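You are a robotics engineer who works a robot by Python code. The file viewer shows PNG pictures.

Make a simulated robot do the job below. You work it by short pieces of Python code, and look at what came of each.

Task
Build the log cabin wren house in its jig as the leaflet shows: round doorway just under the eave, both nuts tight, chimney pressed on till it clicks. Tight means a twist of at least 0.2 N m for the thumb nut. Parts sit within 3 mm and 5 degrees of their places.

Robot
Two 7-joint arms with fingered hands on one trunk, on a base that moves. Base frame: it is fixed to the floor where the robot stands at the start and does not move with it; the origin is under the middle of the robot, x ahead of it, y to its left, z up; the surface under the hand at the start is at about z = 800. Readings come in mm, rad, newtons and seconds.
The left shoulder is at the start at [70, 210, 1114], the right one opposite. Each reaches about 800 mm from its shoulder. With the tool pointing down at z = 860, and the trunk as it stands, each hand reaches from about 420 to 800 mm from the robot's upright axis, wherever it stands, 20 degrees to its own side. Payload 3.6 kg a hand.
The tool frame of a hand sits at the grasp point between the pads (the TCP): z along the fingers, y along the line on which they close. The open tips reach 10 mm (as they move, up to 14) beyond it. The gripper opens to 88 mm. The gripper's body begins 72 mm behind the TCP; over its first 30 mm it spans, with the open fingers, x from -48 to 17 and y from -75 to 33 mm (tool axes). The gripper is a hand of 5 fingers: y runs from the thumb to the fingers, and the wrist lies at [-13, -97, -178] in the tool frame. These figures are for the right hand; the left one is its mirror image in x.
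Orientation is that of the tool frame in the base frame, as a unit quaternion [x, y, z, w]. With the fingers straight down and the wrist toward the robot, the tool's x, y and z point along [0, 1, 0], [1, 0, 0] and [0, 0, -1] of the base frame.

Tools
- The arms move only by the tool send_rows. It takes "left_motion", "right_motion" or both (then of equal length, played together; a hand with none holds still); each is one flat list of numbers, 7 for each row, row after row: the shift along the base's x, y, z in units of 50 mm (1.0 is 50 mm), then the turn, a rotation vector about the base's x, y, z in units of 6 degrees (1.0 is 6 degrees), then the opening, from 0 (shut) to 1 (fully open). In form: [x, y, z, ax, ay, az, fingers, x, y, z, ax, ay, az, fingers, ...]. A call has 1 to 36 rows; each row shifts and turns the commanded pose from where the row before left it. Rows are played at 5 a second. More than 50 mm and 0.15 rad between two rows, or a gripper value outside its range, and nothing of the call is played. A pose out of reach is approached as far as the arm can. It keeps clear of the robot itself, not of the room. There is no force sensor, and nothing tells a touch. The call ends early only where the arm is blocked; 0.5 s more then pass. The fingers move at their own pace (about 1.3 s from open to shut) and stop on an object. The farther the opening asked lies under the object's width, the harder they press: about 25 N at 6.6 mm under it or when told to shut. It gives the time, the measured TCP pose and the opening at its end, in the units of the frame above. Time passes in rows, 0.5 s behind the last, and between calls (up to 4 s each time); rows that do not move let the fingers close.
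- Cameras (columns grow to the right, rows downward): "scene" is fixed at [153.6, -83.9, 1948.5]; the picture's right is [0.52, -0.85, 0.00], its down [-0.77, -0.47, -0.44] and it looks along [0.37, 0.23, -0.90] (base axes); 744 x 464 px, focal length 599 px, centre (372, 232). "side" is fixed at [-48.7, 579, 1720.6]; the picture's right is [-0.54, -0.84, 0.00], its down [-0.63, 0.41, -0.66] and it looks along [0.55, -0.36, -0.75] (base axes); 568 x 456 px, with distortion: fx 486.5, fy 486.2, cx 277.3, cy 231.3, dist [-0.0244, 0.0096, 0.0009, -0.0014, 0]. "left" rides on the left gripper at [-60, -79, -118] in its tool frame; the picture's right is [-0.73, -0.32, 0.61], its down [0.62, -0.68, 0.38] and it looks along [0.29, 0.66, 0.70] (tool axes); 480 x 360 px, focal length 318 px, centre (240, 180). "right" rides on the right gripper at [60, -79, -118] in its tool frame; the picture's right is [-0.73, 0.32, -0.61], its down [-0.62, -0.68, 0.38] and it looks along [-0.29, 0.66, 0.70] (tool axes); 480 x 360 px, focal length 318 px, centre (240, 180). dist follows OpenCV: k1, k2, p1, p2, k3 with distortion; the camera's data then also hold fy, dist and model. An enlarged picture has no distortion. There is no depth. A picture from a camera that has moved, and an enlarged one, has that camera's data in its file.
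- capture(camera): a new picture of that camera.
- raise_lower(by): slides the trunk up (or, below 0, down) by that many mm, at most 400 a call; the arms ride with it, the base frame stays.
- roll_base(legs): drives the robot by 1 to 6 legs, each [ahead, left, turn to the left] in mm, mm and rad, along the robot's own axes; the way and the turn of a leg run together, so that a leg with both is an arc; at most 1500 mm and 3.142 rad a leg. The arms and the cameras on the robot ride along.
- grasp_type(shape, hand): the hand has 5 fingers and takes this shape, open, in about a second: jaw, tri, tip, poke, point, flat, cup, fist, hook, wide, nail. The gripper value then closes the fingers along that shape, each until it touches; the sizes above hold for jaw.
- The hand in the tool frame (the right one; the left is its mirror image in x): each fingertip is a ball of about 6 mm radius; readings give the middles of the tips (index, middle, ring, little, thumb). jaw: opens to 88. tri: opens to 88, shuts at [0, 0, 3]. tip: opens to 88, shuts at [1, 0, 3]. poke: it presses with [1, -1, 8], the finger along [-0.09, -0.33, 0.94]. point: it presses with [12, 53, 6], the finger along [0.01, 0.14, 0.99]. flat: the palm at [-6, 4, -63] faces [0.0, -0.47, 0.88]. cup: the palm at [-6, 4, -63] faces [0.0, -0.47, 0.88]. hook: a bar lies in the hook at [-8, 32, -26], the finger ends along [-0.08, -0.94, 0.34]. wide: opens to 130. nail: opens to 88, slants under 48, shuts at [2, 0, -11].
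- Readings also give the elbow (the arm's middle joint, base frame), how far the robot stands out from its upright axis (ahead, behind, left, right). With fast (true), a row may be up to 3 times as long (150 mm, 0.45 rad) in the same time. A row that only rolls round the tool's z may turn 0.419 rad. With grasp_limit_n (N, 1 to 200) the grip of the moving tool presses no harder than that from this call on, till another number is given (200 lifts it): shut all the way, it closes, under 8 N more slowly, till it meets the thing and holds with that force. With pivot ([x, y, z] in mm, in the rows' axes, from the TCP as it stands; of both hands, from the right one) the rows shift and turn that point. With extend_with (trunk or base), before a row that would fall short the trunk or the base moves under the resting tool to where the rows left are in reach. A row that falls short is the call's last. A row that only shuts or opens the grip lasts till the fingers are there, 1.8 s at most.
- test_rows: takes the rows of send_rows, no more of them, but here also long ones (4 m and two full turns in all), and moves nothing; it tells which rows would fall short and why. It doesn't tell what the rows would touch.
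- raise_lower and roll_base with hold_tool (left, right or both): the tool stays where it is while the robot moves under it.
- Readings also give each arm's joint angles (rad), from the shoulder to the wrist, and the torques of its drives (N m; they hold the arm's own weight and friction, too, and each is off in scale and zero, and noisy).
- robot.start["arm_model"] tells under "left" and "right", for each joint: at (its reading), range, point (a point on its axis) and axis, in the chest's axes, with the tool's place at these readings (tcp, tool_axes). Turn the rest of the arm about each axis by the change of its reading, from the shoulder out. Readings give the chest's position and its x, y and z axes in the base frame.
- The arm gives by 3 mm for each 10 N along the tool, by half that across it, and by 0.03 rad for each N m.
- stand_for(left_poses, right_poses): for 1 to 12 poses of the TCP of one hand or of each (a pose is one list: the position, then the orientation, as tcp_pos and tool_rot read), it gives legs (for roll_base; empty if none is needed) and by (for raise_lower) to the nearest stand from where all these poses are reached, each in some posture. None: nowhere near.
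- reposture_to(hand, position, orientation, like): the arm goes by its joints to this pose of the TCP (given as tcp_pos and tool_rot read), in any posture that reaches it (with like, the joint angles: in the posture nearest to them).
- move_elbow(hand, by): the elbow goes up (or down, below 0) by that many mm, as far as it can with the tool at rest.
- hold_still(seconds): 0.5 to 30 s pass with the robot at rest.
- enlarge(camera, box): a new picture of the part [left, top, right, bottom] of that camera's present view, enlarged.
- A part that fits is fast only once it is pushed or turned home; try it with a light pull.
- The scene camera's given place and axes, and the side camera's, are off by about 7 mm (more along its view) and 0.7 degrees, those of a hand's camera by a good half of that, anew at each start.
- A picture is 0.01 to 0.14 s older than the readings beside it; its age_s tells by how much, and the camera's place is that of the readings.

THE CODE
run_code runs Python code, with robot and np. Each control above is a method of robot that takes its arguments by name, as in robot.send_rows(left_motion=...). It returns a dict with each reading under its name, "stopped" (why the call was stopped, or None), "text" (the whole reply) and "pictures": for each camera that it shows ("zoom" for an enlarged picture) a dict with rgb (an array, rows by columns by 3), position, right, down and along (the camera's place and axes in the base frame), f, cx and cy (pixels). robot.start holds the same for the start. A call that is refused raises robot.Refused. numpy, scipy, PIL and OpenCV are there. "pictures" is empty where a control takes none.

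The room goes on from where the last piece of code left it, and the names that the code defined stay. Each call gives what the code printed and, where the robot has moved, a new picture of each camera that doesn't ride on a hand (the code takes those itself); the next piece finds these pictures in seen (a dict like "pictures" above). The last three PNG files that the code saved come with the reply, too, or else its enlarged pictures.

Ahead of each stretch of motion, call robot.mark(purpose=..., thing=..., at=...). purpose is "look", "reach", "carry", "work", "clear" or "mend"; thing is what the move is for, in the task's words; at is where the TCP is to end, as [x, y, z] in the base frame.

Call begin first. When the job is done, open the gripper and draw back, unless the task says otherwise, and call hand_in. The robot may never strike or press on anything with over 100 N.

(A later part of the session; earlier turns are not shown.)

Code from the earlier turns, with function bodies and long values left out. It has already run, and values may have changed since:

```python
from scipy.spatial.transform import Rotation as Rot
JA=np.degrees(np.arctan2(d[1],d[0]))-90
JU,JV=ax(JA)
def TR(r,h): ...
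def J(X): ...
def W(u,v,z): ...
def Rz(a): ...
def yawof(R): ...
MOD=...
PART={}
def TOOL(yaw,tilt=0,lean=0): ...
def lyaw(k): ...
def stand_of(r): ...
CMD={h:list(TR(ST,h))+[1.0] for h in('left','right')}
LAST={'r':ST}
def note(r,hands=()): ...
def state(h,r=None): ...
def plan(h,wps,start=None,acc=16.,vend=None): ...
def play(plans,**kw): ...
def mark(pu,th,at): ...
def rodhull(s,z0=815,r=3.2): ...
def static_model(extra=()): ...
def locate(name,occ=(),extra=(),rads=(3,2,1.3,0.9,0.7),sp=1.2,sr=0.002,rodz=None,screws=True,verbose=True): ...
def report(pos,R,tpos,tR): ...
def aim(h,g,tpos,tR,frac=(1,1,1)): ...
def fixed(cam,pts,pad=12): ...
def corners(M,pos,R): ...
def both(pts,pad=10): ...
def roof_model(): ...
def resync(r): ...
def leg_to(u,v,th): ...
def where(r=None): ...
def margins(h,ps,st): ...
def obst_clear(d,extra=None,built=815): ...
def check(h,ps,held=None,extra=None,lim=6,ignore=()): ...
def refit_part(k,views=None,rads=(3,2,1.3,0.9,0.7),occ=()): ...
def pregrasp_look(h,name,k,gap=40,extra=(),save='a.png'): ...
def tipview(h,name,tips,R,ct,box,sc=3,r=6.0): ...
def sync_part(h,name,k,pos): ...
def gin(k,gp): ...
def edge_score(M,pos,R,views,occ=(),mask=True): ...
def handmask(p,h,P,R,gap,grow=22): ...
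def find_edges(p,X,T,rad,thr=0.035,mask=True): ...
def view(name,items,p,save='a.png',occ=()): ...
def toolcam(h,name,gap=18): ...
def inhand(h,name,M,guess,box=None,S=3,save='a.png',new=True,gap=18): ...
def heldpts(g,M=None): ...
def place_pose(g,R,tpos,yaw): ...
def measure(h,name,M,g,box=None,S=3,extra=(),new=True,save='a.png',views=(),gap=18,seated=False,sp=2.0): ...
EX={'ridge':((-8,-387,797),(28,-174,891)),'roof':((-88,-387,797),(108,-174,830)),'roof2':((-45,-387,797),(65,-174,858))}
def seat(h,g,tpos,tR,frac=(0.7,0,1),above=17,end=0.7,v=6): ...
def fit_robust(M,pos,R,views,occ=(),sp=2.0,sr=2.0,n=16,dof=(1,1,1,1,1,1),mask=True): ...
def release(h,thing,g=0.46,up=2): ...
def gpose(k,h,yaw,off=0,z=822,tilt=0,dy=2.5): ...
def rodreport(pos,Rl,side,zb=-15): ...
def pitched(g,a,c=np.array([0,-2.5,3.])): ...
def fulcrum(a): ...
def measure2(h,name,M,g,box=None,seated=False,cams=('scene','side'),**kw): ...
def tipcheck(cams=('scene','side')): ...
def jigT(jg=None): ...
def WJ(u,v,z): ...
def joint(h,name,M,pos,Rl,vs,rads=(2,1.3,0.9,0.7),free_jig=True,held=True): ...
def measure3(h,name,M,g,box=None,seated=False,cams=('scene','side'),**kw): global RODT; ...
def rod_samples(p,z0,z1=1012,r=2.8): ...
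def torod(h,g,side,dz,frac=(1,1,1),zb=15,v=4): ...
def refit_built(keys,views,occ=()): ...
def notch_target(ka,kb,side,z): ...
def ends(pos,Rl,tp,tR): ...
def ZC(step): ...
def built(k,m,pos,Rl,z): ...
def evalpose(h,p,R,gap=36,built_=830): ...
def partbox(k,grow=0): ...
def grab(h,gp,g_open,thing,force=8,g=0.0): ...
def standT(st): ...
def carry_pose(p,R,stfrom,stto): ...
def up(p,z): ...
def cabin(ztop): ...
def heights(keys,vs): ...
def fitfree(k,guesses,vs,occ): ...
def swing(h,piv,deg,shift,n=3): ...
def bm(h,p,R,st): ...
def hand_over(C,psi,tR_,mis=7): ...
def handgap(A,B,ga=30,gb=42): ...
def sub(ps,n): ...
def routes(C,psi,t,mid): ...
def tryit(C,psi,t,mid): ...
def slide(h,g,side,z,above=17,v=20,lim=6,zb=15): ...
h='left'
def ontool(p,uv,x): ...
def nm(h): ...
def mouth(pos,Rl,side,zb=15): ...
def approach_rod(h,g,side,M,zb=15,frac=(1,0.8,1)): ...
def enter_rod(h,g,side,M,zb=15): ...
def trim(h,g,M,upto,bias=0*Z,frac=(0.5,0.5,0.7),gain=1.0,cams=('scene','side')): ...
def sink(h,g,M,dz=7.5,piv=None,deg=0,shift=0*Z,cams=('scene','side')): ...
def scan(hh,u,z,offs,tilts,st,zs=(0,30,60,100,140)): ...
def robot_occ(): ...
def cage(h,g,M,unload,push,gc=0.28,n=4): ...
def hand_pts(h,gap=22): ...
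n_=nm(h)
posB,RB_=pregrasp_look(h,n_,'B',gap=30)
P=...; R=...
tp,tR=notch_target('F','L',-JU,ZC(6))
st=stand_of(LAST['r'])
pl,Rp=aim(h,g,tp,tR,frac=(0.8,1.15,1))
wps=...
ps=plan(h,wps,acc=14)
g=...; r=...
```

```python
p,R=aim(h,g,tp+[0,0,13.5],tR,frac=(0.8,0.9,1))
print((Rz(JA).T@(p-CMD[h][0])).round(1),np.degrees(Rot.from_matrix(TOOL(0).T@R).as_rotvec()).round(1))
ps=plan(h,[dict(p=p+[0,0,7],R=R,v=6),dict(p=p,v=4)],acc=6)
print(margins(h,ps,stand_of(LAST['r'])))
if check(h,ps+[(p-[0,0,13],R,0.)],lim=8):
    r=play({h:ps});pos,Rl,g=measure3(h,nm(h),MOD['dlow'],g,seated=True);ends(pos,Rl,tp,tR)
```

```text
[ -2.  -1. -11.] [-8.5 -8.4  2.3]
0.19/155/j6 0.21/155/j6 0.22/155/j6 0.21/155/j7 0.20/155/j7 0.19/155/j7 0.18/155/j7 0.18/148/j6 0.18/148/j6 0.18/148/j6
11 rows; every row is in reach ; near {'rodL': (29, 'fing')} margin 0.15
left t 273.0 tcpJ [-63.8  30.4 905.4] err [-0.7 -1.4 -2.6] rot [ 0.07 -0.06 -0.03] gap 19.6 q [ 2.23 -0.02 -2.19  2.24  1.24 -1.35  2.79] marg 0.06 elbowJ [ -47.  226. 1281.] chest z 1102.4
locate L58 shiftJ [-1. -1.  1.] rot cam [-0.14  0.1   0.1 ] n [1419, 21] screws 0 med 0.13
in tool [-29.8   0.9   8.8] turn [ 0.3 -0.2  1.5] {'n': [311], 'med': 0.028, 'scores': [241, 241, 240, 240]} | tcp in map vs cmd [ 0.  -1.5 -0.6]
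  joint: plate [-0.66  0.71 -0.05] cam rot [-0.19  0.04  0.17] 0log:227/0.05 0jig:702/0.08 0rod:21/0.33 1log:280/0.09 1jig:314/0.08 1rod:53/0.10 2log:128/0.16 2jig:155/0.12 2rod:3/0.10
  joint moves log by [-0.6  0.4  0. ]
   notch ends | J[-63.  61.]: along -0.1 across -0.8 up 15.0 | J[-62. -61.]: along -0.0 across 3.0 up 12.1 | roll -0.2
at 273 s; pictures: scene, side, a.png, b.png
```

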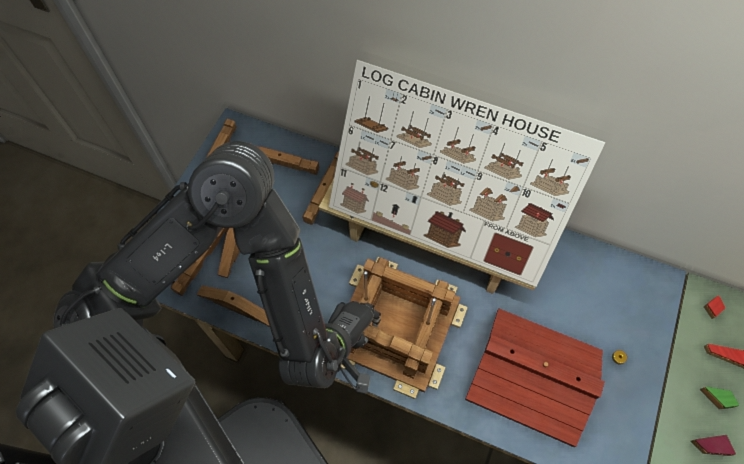

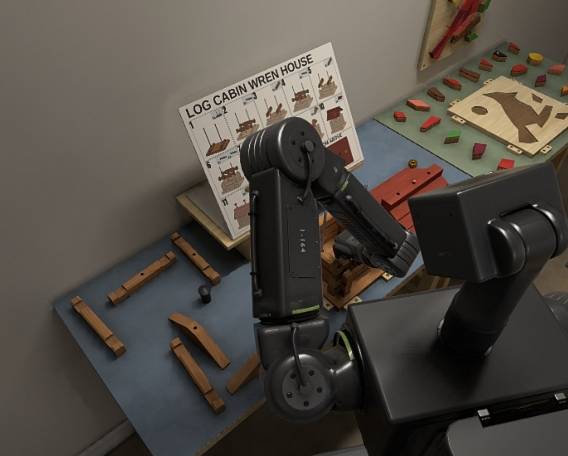

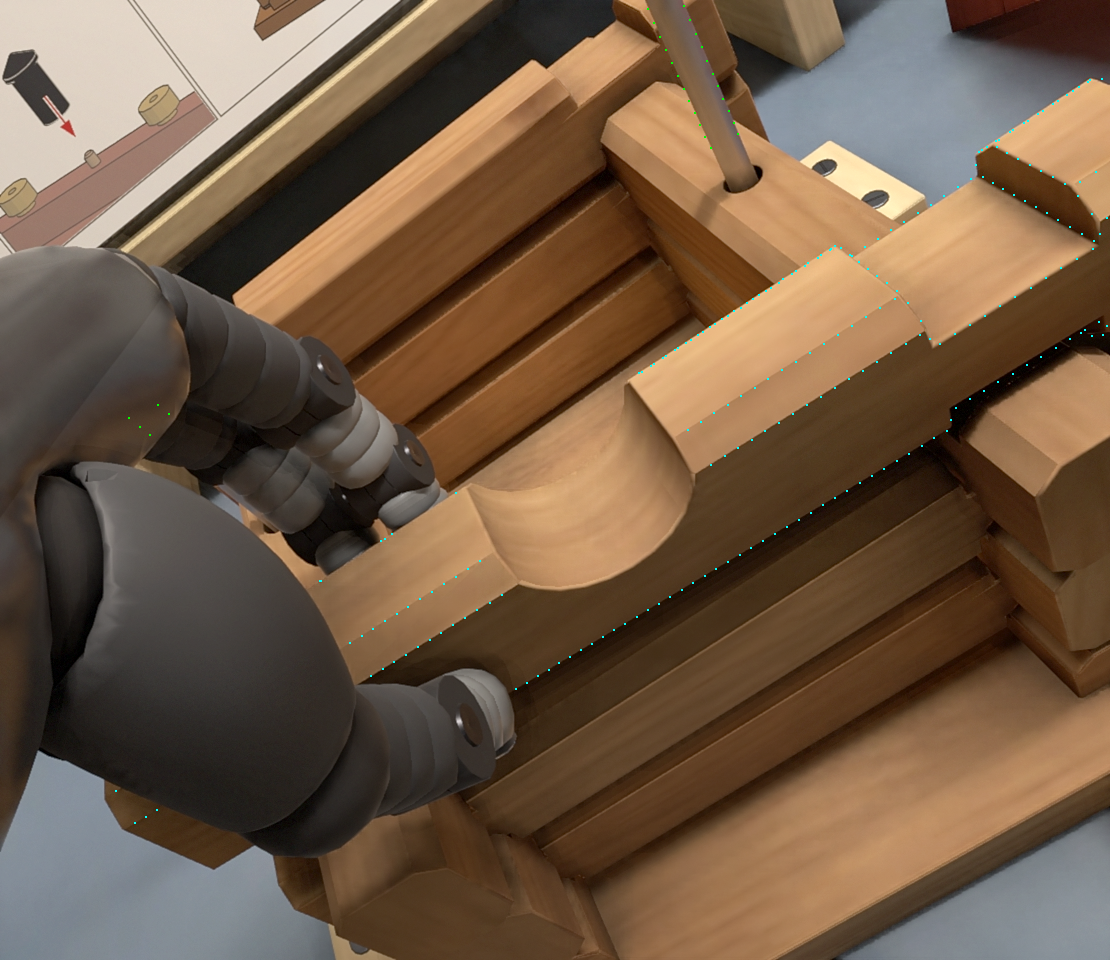

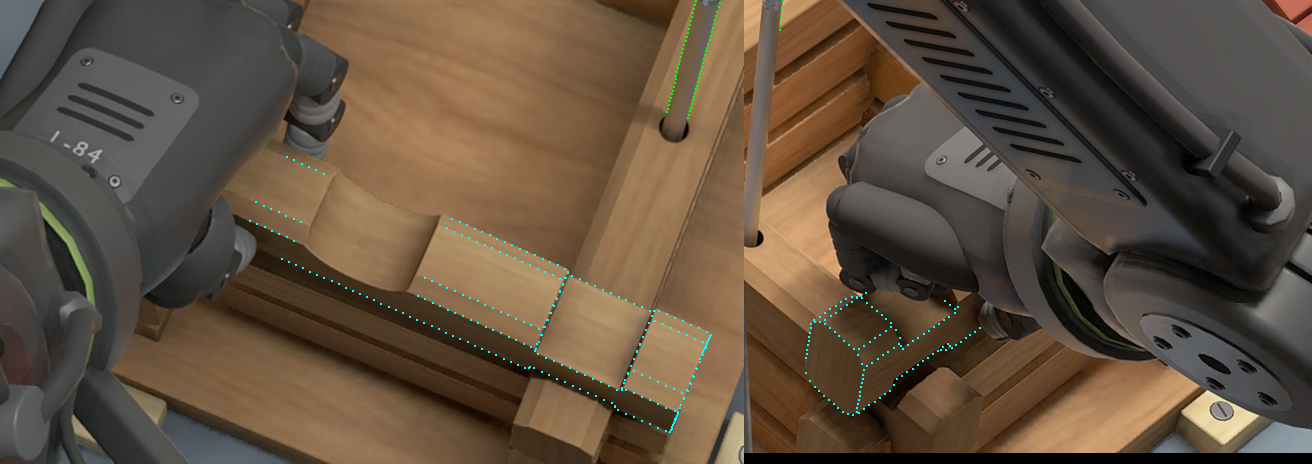

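```python
pos,Rl,g=trim(h,g,MOD['dlow'],11.0,frac=(0,0,0.75),gain=0.7)
```

```text
[ 0.1  0.2 -2.6]
left t 274.1 tcpJ [-61.8  30.9 904.1] err [ 1.9  0.1 -0.9] rot [ 0.06 -0.06 -0.23] gap 19.6 q [ 2.21 -0.02 -2.18  2.24  1.25 -1.38  2.79] marg 0.03 elbowJ [ -45.  224. 1272.] chest z 1101.1
locate L59 shiftJ [ 0.3 -1.1  1. ] rot cam [-0.13  0.13  0.06] n [1409, 17] screws 0 med 0.13
in tool [-29.8   1.    8.6] turn [-0.2  0.2  0.1] {'n': [312], 'med': 0.027, 'scores': [239, 239, 239, 239]} | tcp in map vs cmd [ 0.7 -0.4 -0.8]
  joint: plate [-0.65  0.71 -0.06] cam rot [-0.14  0.1   0.11] 0log:226/0.04 0jig:698/0.08 0rod:17/0.33 1log:266/0.07 1jig:322/0.08 1rod:50/0.10 2log:128/0.10 2jig:158/0.13 2rod:7/0.08
  joint moves log by [-0.6  0.4 -0.1]
   notch ends | J[-63.  61.]: along 0.1 across -0.5 up 12.0 | J[-62. -61.]: along 0.1 across 0.8 up 8.8 | roll -0.2
at 274 s; pictures: scene, side, a.png, b.png
```

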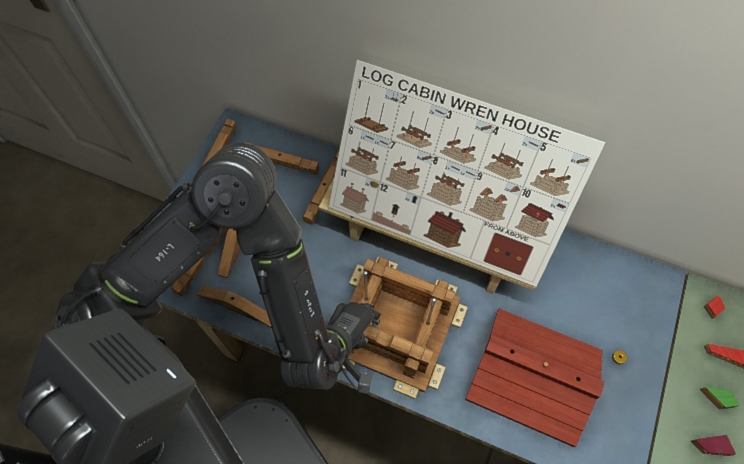

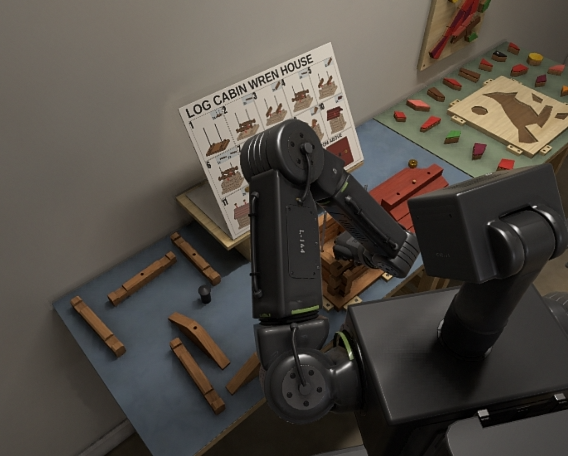

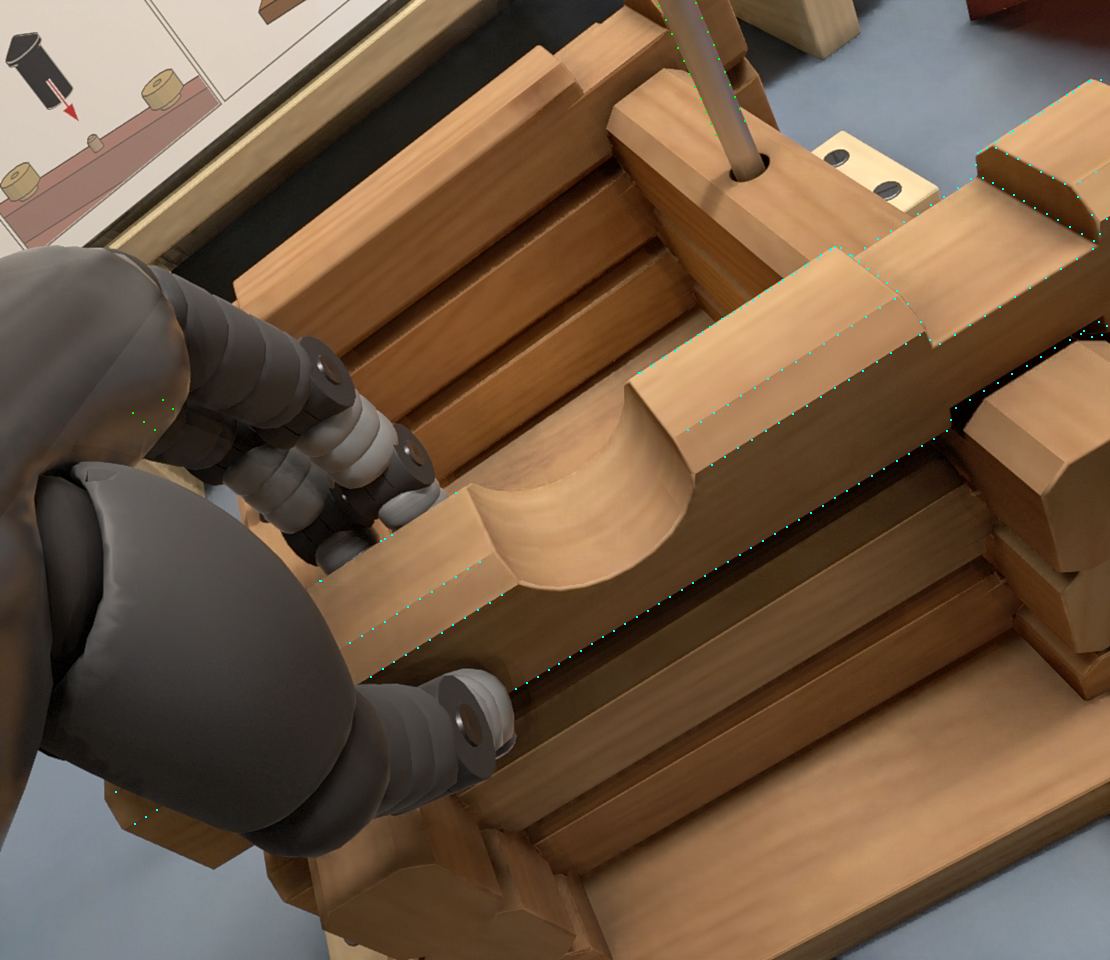

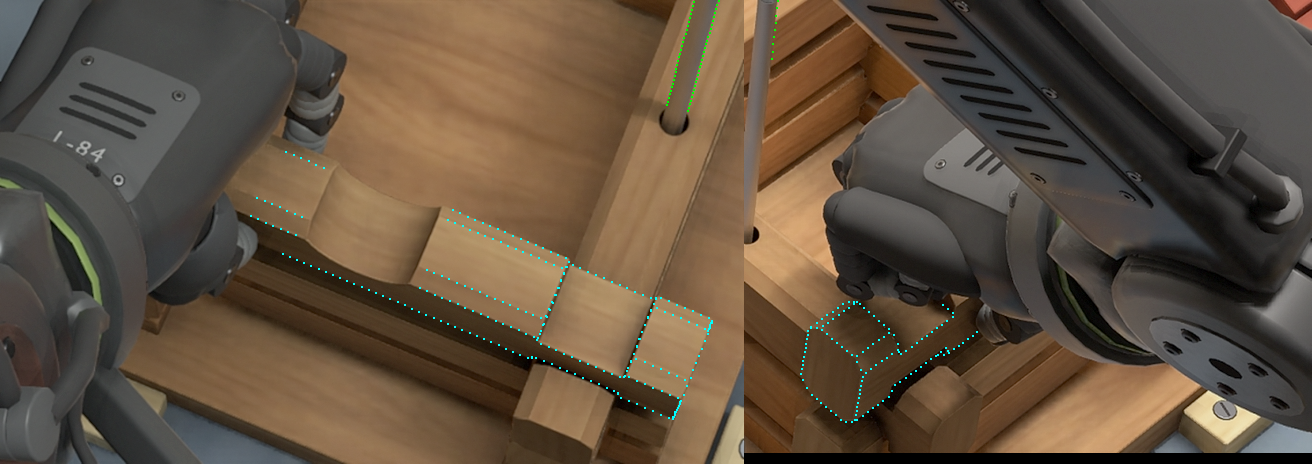

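```python
pos,Rl,g=sink(h,g,MOD['dlow'],8.0,piv=CMD[h][0],deg=0.45)
```

```text
left t 275.4 tcpJ [-61.3  31.7 895.2] err [ 2.4  0.7 -1. ] rot [ 0.26 -0.12 -0.17] gap 19.6 q [ 2.19 -0.03 -2.2   2.22  1.23 -1.38  2.8 ] marg 0.03 elbowJ [ -45.  219. 1267.] chest z 1101.2
locate L60 shiftJ [0.1 0.1 2.4] rot cam [-0.06  0.05  0.09] n [1394, 12] screws 0 med 0.14
in tool [-29.7   0.8   8.6] turn [-0.2 -0.2 -0.2] {'n': [295], 'med': 0.03, 'scores': [233, 233, 233, 233]} | tcp in map vs cmd [ 0.6 -0.8 -0. ]
  joint: plate [-0.54  0.74 -0.05] cam rot [-0.08  0.03  0.14] 0log:213/0.04 0jig:689/0.09 0rod:13/0.24 1log:258/0.06 1jig:331/0.08 1rod:45/0.10 2log:112/0.09 2jig:146/0.12
  joint moves log by [-0.4  0.4 -0.2]
   notch ends | J[-63.  61.]: along 0.0 across -0.3 up 3.9 | J[-62. -61.]: along 0.0 across -0.1 up 1.1 | roll -0.2
at 275 s; pictures: scene, side, a.png, b.png
```

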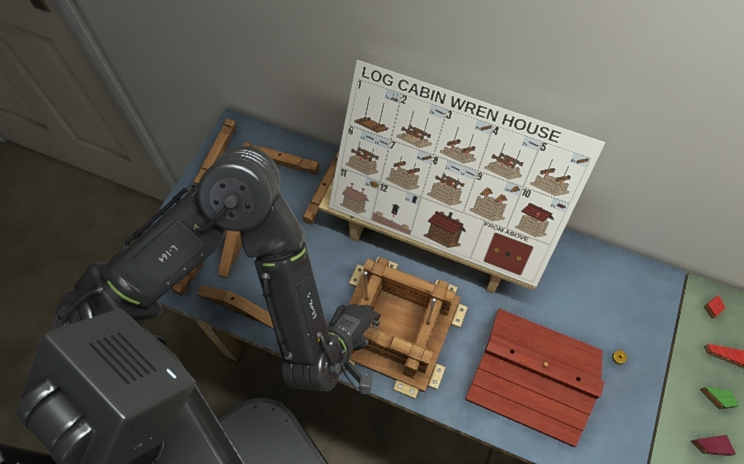

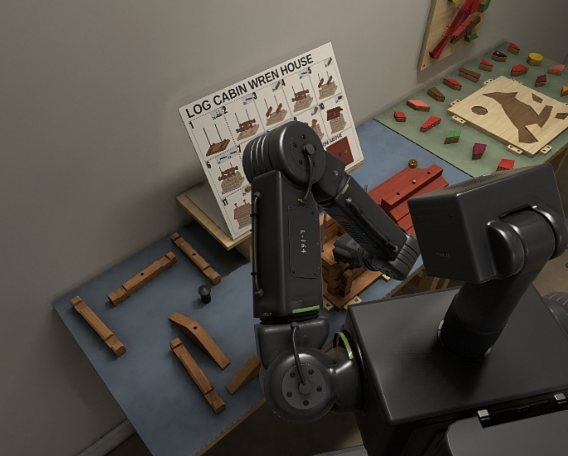

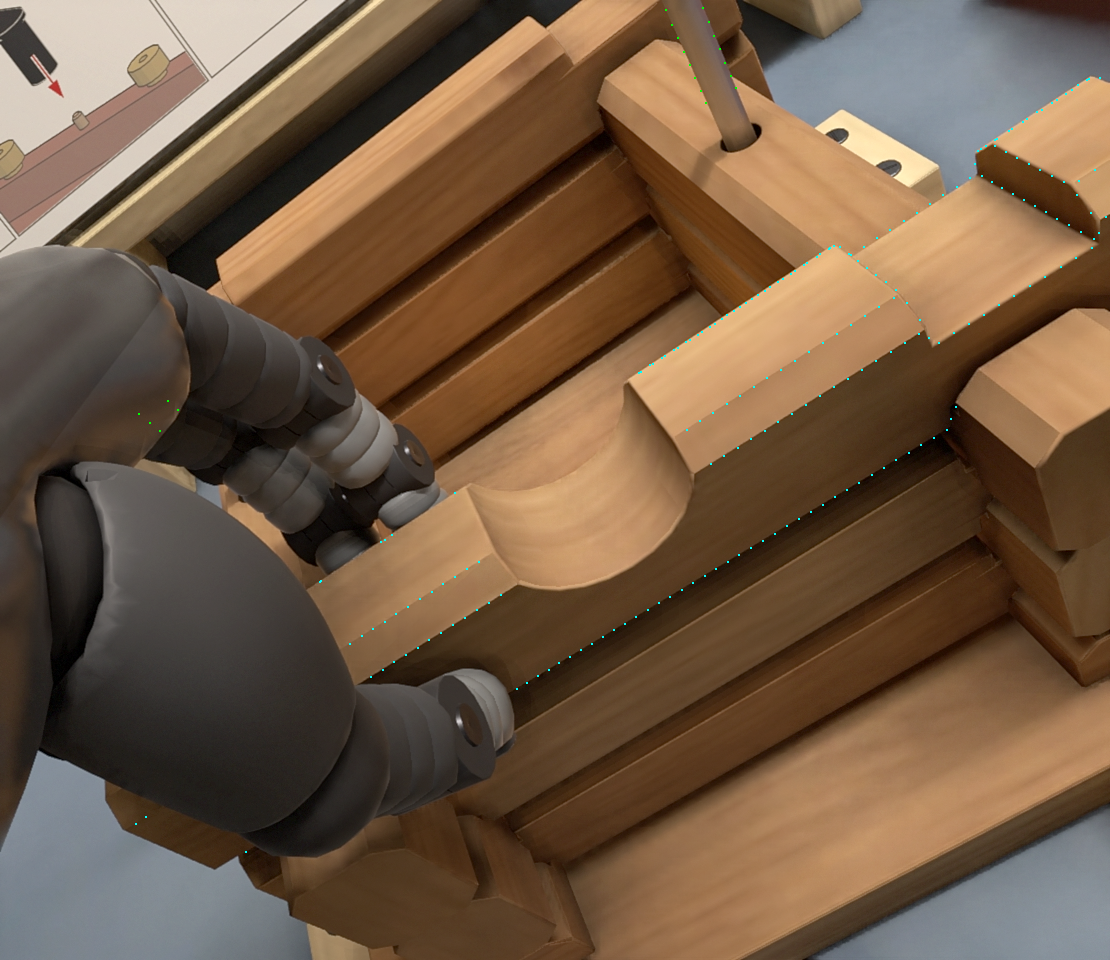

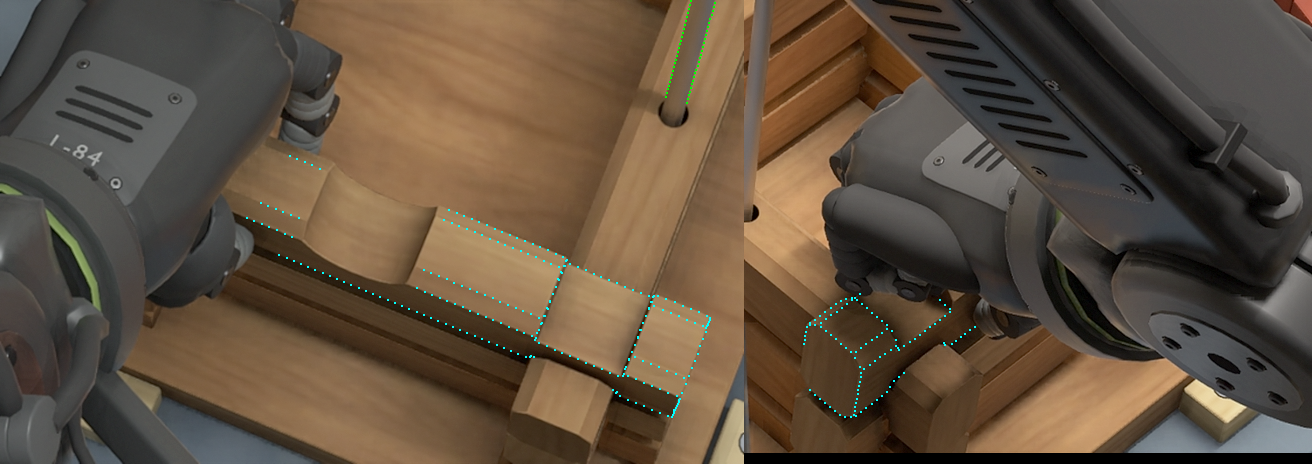

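```python
P,R=CMD[h][:2]
mark('clear','lower door log',up(P,1060))
r=play({h:[(P-[0,0,2],R,0.0),(P-[0,0,2],R,0.42)]})
built('B','dlow',pos,Rl,ZC(6))
gC=gpose('C','left',lyaw('C')+90,32,z=818,tilt=-2,dy=2.0);print(J(gC[0]))
P,R=CMD[h][:2];st=stand_of(LAST['r'])
wps=[dict(p=up(P,960),R=TOOL(0,5,-4),v=35,b=20),dict(p=up(P,1062),R=TOOL(-5,6),b=25,v=40),dict(p=W(60,130,1072),R=TOOL(-42,8),b=60),dict(p=W(160,320,1015),R=TOOL(-28,4),b=80),dict(p=gC[0]+[0,0,90],R=gC[1],g=0.46,b=40),dict(p=gC[0]+[0,0,35],v=25)]
ps=plan(h,wps)
print(margins(h,ps,st))
if check(h,ps,extra=EX,lim=12):
    mark('reach','drilled side log',gC[0]);r=play({h:ps})
    n_=nm(h);posC,RC_=pregrasp_look(h,n_,'C',gap=40)
    vs=cabin(910);heights(['B'],vs);refit_built(['B','D','F','L'],vs,occ=robot_occ())
```

```text
left t 276.8 tcpJ [-61.4  30.3 894. ] err [ 2.2 -0.5 -0.3] rot [ 0.26 -0.12 -0.17] gap 36.0 q [ 2.16 -0.02 -2.19  2.22  1.22 -1.41  2.8 ] marg 0.01 elbowJ [ -40.  221. 1262.] chest z 1101.4
[254.194 412.427 818.   ]
0.17/148/j6 0.27/155/j7 0.31/155/j6 0.27/155/j6 0.23/155/j6 0.24/155/j1 0.26/148/j1 0.25/140/j4 0.23/125/j4 0.23/110/j4 0.24/102/j4 0.24/102/j4 0.26/95/j4 0.22/88/j6 0.15/80/j6 0.14/80/j6 0.13/80/j6 0.21/88/j6 0.19/88/j6 0.27/95/j6 0.31/95/j6 0.33/95/j6 0.34/95/j6
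23 rows; every row is in reach ; near {'rodL': (25, 'fing')} margin 0.15
left t 282.3 tcpJ [256.  414.6 853.5] err [1.9 2.2 0.5] rot [-0.02 -0.28 -0.2 ] gap 40.4 q [ 2.02  1.45 -2.27  1.77  1.   -0.99  1.16] marg 0.29 elbowJ [ -50.  608. 1108.] chest z 1100.7
C seen off map by [-0.7  0.4  0.2] yaw -0.04 {'n': [309], 'med': 0.026} cam in tool [ -54.8  -75.7 -120. ]
   B free fit [-61.7  -0.5 890. ] turn [ 0.06 -0.23 -0.23] {'n': [622, 574], 'med': 0.125}
   B lies at [-61.5  -0.8 889.4] yaw -0.04 {'n': [622, 574], 'med': 0.174}
   D lies at [ 60.6  -0.3 889.4] yaw 0.3 {'n': [702, 638], 'med': 0.173}
   F lies at [ -0.6  60.7 874.4] yaw 0.22 {'n': [518, 509], 'med': 0.204}
   L lies at [ -0.2 -61.5 874.4] yaw 0.28 {'n': [547, 503], 'med': 0.226}
at 282 s; pictures: scene, side, a.png
```

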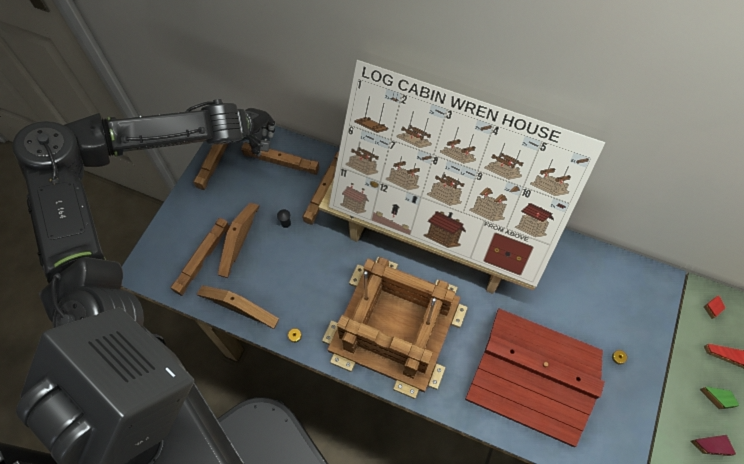

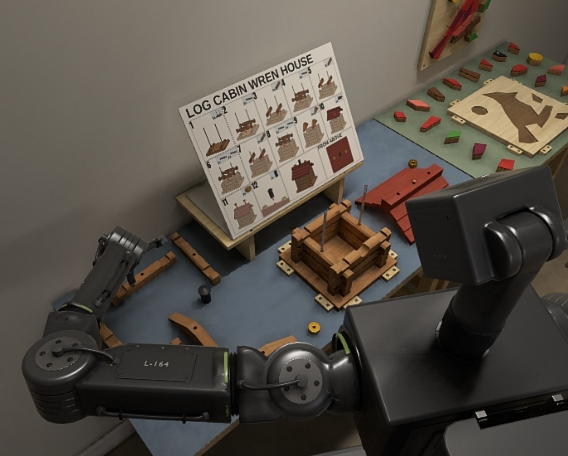

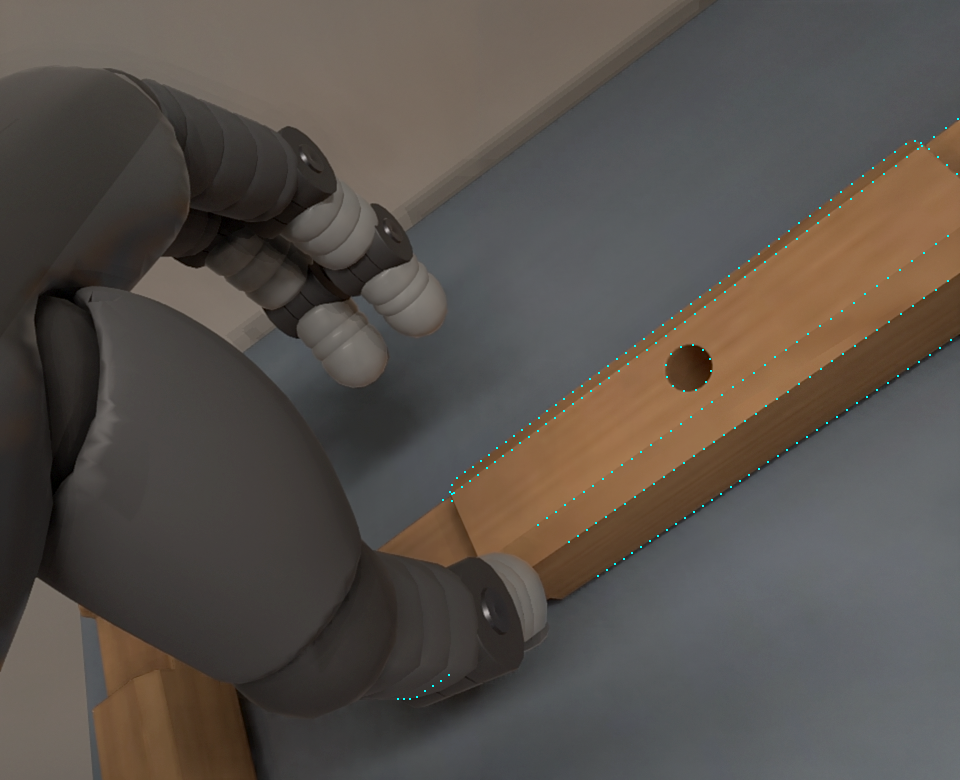

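```python
sync_part(h,n_,'C',posC)
r=grab(h,gC,0.46,'drilled side log')
g=gin('C',gC);g=inhand(h,nm(h),MOD['hole'],g,box=[110,60,480,360])
P,R=CMD[h][:2];st=stand_of(LAST['r'])
g=pitched((g[0]+[0,-1.0,0],g[1]),4)
_R=CMD[h][1];CMD[h][1]=TOOL(-90);p,R2=torod(h,g,'R',20);CMD[h][1]=_R
print(np.degrees(Rot.from_matrix(TOOL(-90).T@R2).as_rotvec()).round(1))
ps=plan(h,[dict(p=P+[0,0,100]-15*JU,b=50,v=30),dict(p=W(150,330,1025),R=TOOL(-50,0),b=80),dict(p=W(55,120,1082),R=TOOL(-85,0),b=70),dict(p=p+[0,0,24],R=R2,b=18),dict(p=p,v=12)],acc=13)
print(margins(h,ps,st))
if check(h,ps,held=heldpts(g),extra=EX,lim=15):
    mark('carry','drilled side log',p+[0,0,ZC(7)-15-1013.7-20]);r=play({h:ps})
    pos,Rl,g=measure3(h,nm(h),MOD['hole'],g)
    rodreport(pos,Rl,'R')
```

```text
tcp in map vs cmd [0.6 3.8 0.6]
left t 285.1 tcpJ [253.9 410.4 818.2] err [-0.3 -2.   0.2] rot [-0.02 -0.28 -0.2 ] gap 19.5 q [ 1.91  1.41 -2.27  1.75  0.94 -0.91  1.25] marg 0.30 elbowJ [ -40.  598. 1101.] chest z 1096.9
[[-7.4, 15.3, 3.1], [8.1, 16.0, 3.4], [21.0, -4.8, -47.8], [29.4, -6.3, -54.2], [0.5, -14.9, 2.1]]
in tool [-30.9   1.7   6. ] turn vs guess (tool axes) [ 1.9 -0.6  1.1] {'n': [363], 'med': 0.025, 'scores': [282, 280, 279, 279]}
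[ 0.1 -3.4 -1.1]
0.45/102/j6 0.34/95/j6 0.30/95/j6 0.24/95/j3 0.16/88/j6 0.20/88/j6 0.13/80/j6 0.16/80/j6 0.18/80/j6 0.19/80/j6 0.09/72/j6 0.19/80/j6 0.23/88/j3 0.27/88/j6 0.36/95/j6 0.44/102/j3 0.43/102/j6 0.51/110/j6 0.50/110/j6 0.56/118/j3 0.55/118/j6 0.55/118/j6 0.58/118/j6 0.59/118/j6
24 rows; every row is in reach ; near {'rodR_log': (20, 'log')} margin 0.16
left t 291.0 tcpJ [  29.2  -62.9 1054. ] err [-1.3 -3.8 -1. ] rot [ 0.03 -0.08  0.19] gap 19.1 q [ 1.99  0.42 -1.74  1.51  1.98 -0.96  0.05] marg 0.46 elbowJ [  28.  329. 1216.] chest z 1098.3
locate L63 shiftJ [-1.8  1.   0.6] rot cam [0.04 0.04 0.07] n [1082, 70] screws 2 med 0.11
in tool [-30.1   0.3   8.9] turn [-0.7  1.9 -2.1] {'n': [392], 'med': 0.032, 'scores': [299, 298, 298, 298]} | tcp in map vs cmd [-1.8 -3.8  0.5]
  joint: plate [-0.67  0.71 -0.11] cam rot [ 0.13 -0.01  0.13] 0log:296/0.07 0jig:530/0.07 0rod:70/0.18 1log:361/0.14 1jig:934/0.10 1rod:69/0.17 2log:503/0.10 2jig:31/0.15 2rod:39/0.19
  joint moves log by [-1.1  1.   0.3]
hole mouth off rod tip [-2.  -2.4 20. ] hole axis lean u,v (deg) [-1.5  0.2] yaw 1.7
at 291 s; pictures: scene, side, a.png, b.png
```

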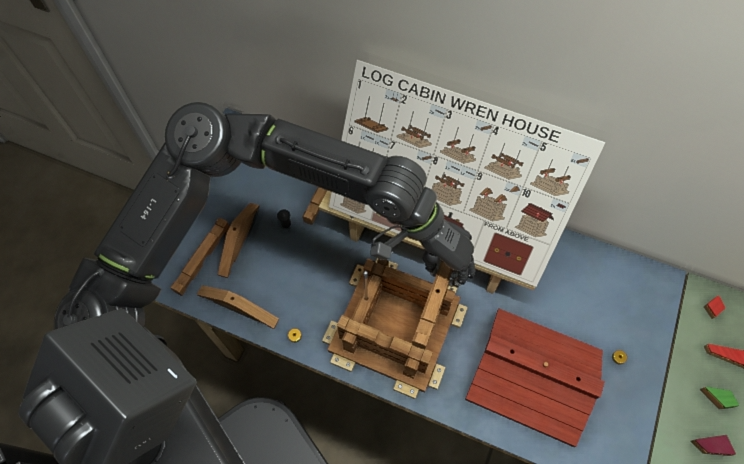

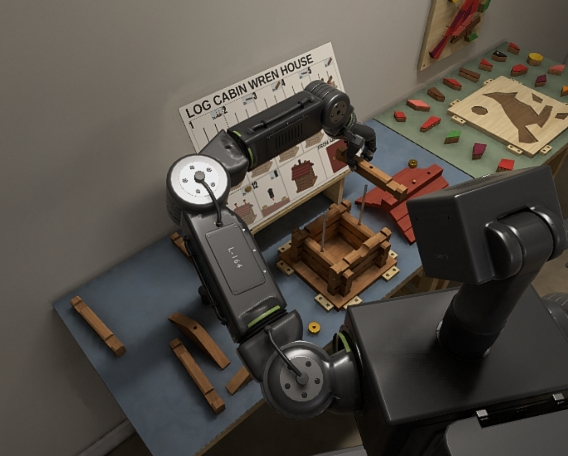

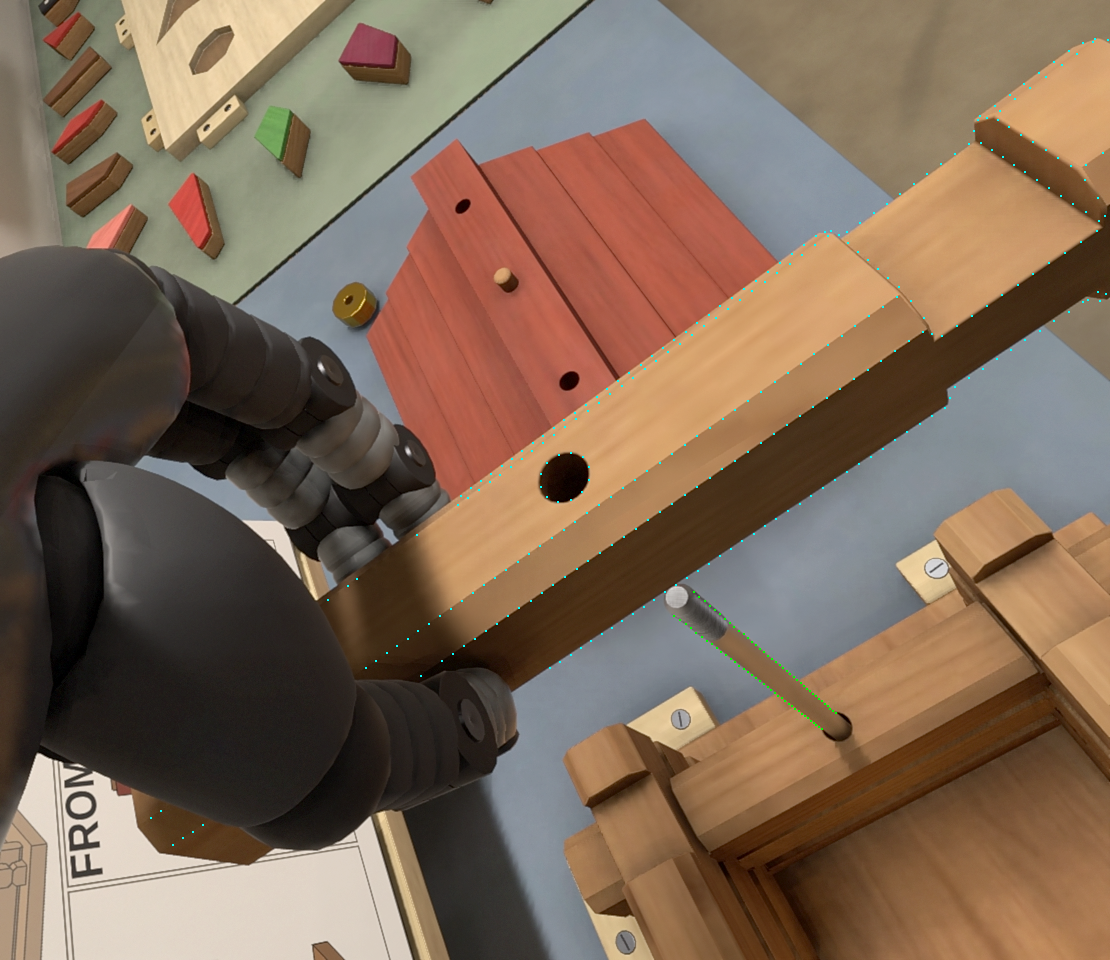

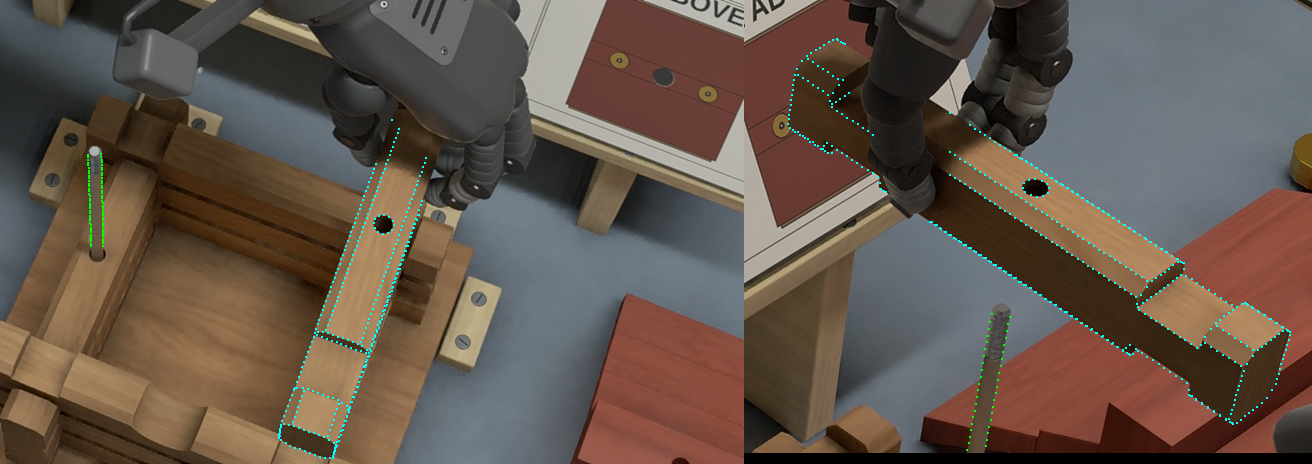

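```python
pos,Rl,g=approach_rod(h,g,'R',MOD['hole'],frac=(0.8,0.9,0.7))
d,ln=mouth(pos,Rl,'R')
if np.hypot(*d[:2])<1.2 and d[2]>1.5: pos,Rl,g=enter_rod(h,g,'R',MOD['hole'])
```

```text
left t 292.4 tcpJ [  35.   -61.5 1037.5] err [ 4.8 -1.6 -1.4] rot [0.01 0.06 0.07] gap 19.1 q [ 1.94  0.43 -1.73  1.5   1.98 -0.95  0.  ] marg 0.46 elbowJ [  34.  328. 1197.] chest z 1098.3
locate L64 shiftJ [-1.   1.2  0.1] rot cam [-0.06  0.02 -0.01] n [1117, 59] screws 2 med 0.10
in tool [-30.2   0.6   8.8] turn [-0.4  0.7 -0.1] {'n': [393], 'med': 0.035, 'scores': [300, 299, 299, 299]} | tcp in map vs cmd [ 2.4  0.6 -0.5]
  joint: plate [-0.66  0.72 -0.11] cam rot [0.01 0.01 0.02] 0log:292/0.04 0jig:546/0.07 0rod:57/0.24 1log:360/0.10 1jig:1043/0.10 1rod:69/0.19 2log:443/0.09 2jig:73/0.12 2rod:49/0.23
  joint moves log by [-1.   0.9  0.3]
hole mouth off rod tip [1.7 1.5 3.6] hole axis lean u,v (deg) [-0.5  0.5] yaw 0.3
at 292 s; pictures: scene, side, a.png, b.png
```

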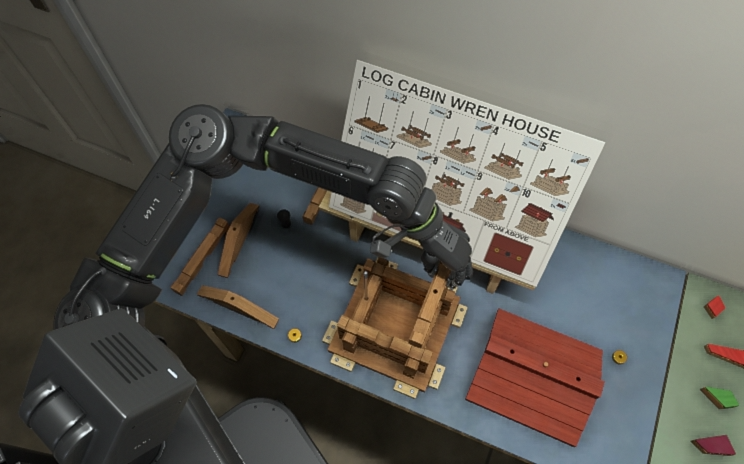

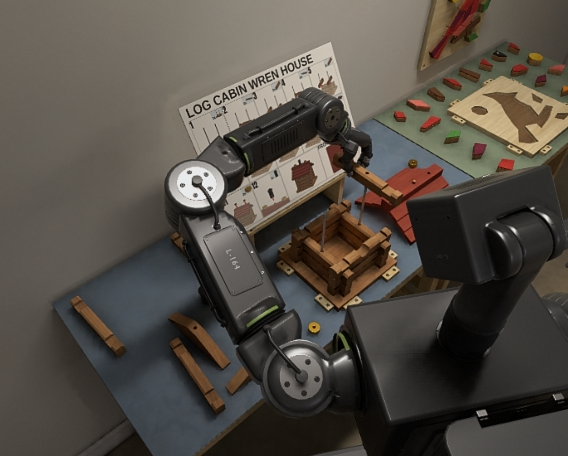

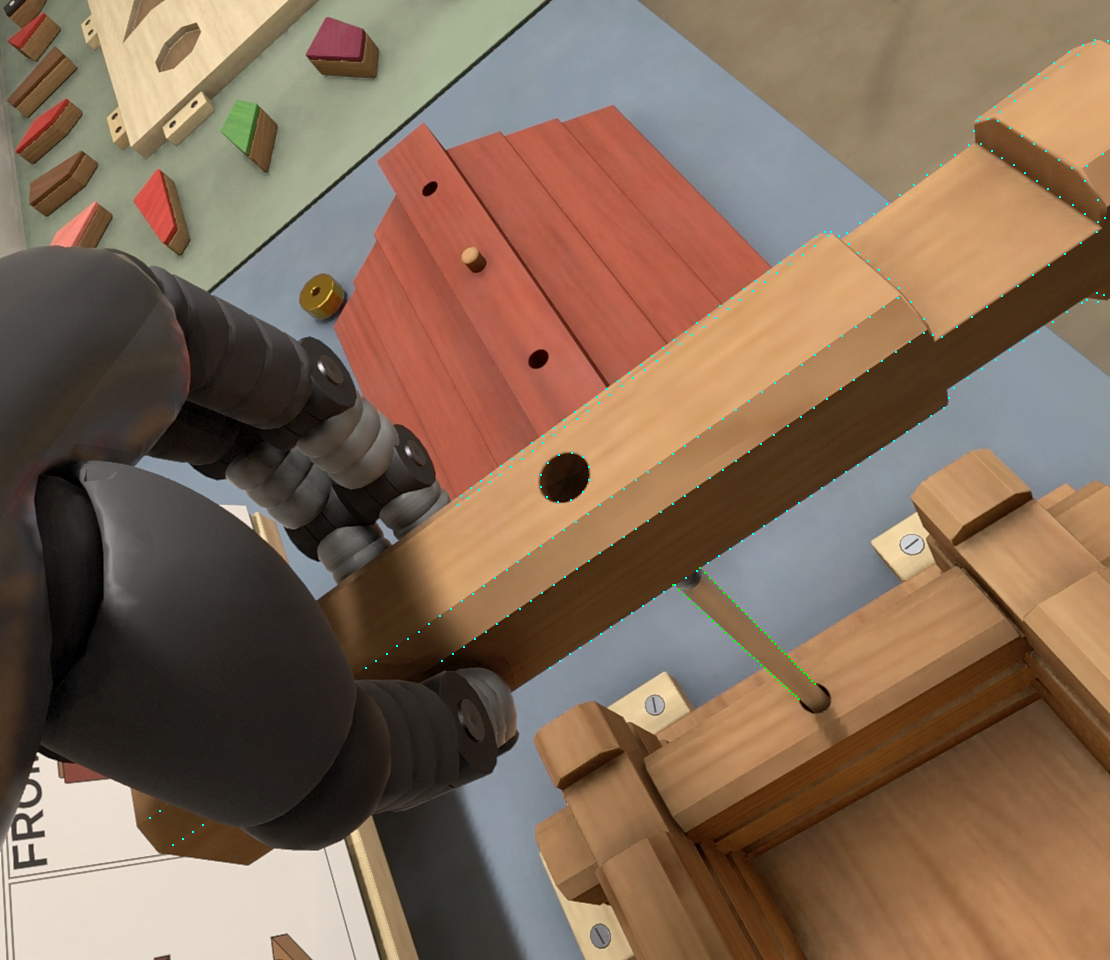

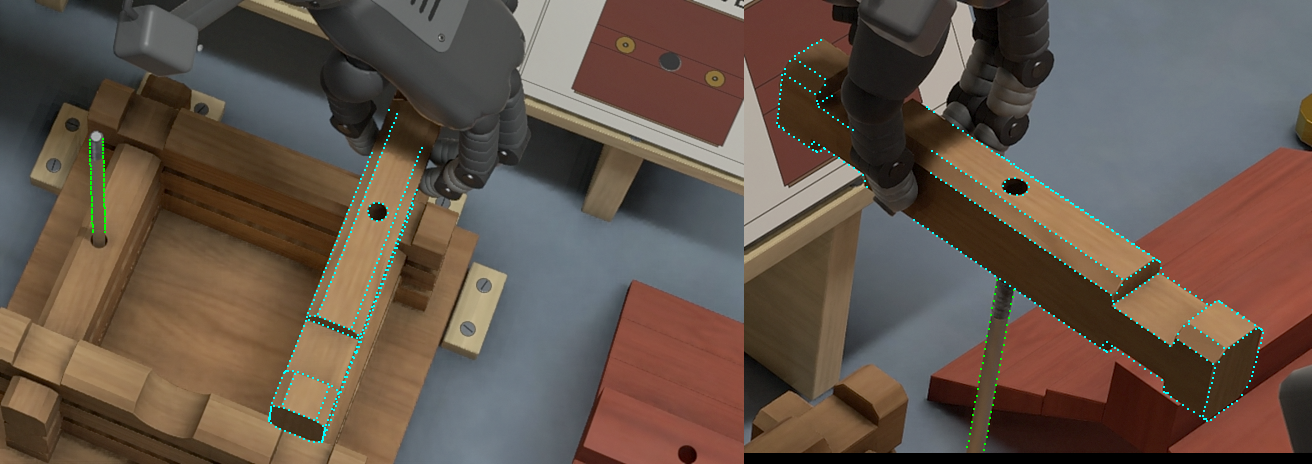

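```python
def nudge_rod(h,g,side,M,pos,Rl,zb=15,gain=0.7,zto=2.0):
    d,_=mouth(pos,Rl,side,zb);P,R,gg=CMD[h]
    p=P-gain*(d[0]*JU+d[1]*JV)+[0,0,zto-d[2]]
    play({h:plan(h,[dict(p=p,v=2)],acc=3)})
    pos,Rl,g=measure3(h,nm(h),M,g);rodreport(pos,Rl,side,-zb);return pos,Rl,g
def enter_rod(h,g,side,M,pos,Rl,zb=15,gain=0.5,dz=7):
    d,_=mouth(pos,Rl,side,zb);P,R,gg=CMD[h];p=P-gain*(d[0]*JU+d[1]*JV)-[0,0,0.7]
    play({h:[(p,R,gg)]+plan(h,[dict(p=p-[0,0,dz],v=3)],start=[p,R,gg],acc=5)})
    pos,Rl,g=measure3(h,nm(h),M,g);rodreport(pos,Rl,side,-zb);return pos,Rl,g
pos,Rl,g=nudge_rod(h,g,'R',MOD['hole'],pos,Rl)
d,ln=mouth(pos,Rl,'R')
if np.hypot(*d[:2])<1.2: pos,Rl,g=enter_rod(h,g,'R',MOD['hole'],pos,Rl)
```

```text
left t 293.2 tcpJ [  33.3  -62.  1036.6] err [ 2.7 -2.8 -0.7] rot [0.01 0.06 0.07] gap 19.1 q [ 1.94  0.43 -1.73  1.51  1.98 -0.95  0.01] marg 0.47 elbowJ [  31.  328. 1198.] chest z 1098.3
locate L65 shiftJ [-1.1  2.5  0.6] rot cam [-0.07  0.05 -0.06] n [1089, 62] screws 1 med 0.09
in tool [-30.1   0.6   8.8] turn [ 0.   0.4 -0.2] {'n': [391], 'med': 0.035, 'scores': [298, 297, 297, 297]} | tcp in map vs cmd [ 0.6 -1.6 -0.4]
  joint: plate [-0.68  0.76 -0.11] cam rot [ 0.    0.04 -0.01] 0log:291/0.04 0jig:544/0.07 0rod:59/0.09 1log:359/0.13 1jig:1020/0.10 1rod:70/0.20 2log:443/0.09 2jig:73/0.13 2rod:49/0.23
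  joint moves log by [-1.   0.9  0.2]
hole mouth off rod tip [ 0.4 -0.   2.1] hole axis lean u,v (deg) [-0.4  0.5] yaw 0.3
left t 294.3 tcpJ [  33.3  -61.6 1027.9] err [ 3.  -2.  -1.9] rot [-0.   -0.06  0.06] gap 19.1 q [ 1.93  0.44 -1.74  1.52  1.96 -0.93  0.02] marg 0.48 elbowJ [  38.  330. 1197.] chest z 1098.3
locate L66 shiftJ [-2.1  1.4  0.5] rot cam [-0.03  0.1   0.06] n [1094, 55] screws 2 med 0.11
in tool [-29.9   1.1   8.4] turn [-0.3  0.2 -0.7] {'n': [396], 'med': 0.035, 'scores': [300, 300, 300, 300]} | tcp in map vs cmd [ 0.3  0.1 -1. ]
  joint: plate [-0.67  0.75 -0.11] cam rot [0.02 0.13 0.12] 0log:295/0.04 0jig:541/0.07 0rod:53/0.24 1log:358/0.12 1jig:1039/0.10 1rod:70/0.21 2log:440/0.08 2jig:95/0.17 2rod:49/0.23
  joint moves log by [-1.   0.8  0.4]
hole mouth off rod tip [-0.1  0.7 -5.6] hole axis lean u,v (deg) [-0.2  0.6] yaw 0.6
at 294 s; pictures: scene, side, a.png, b.png
```

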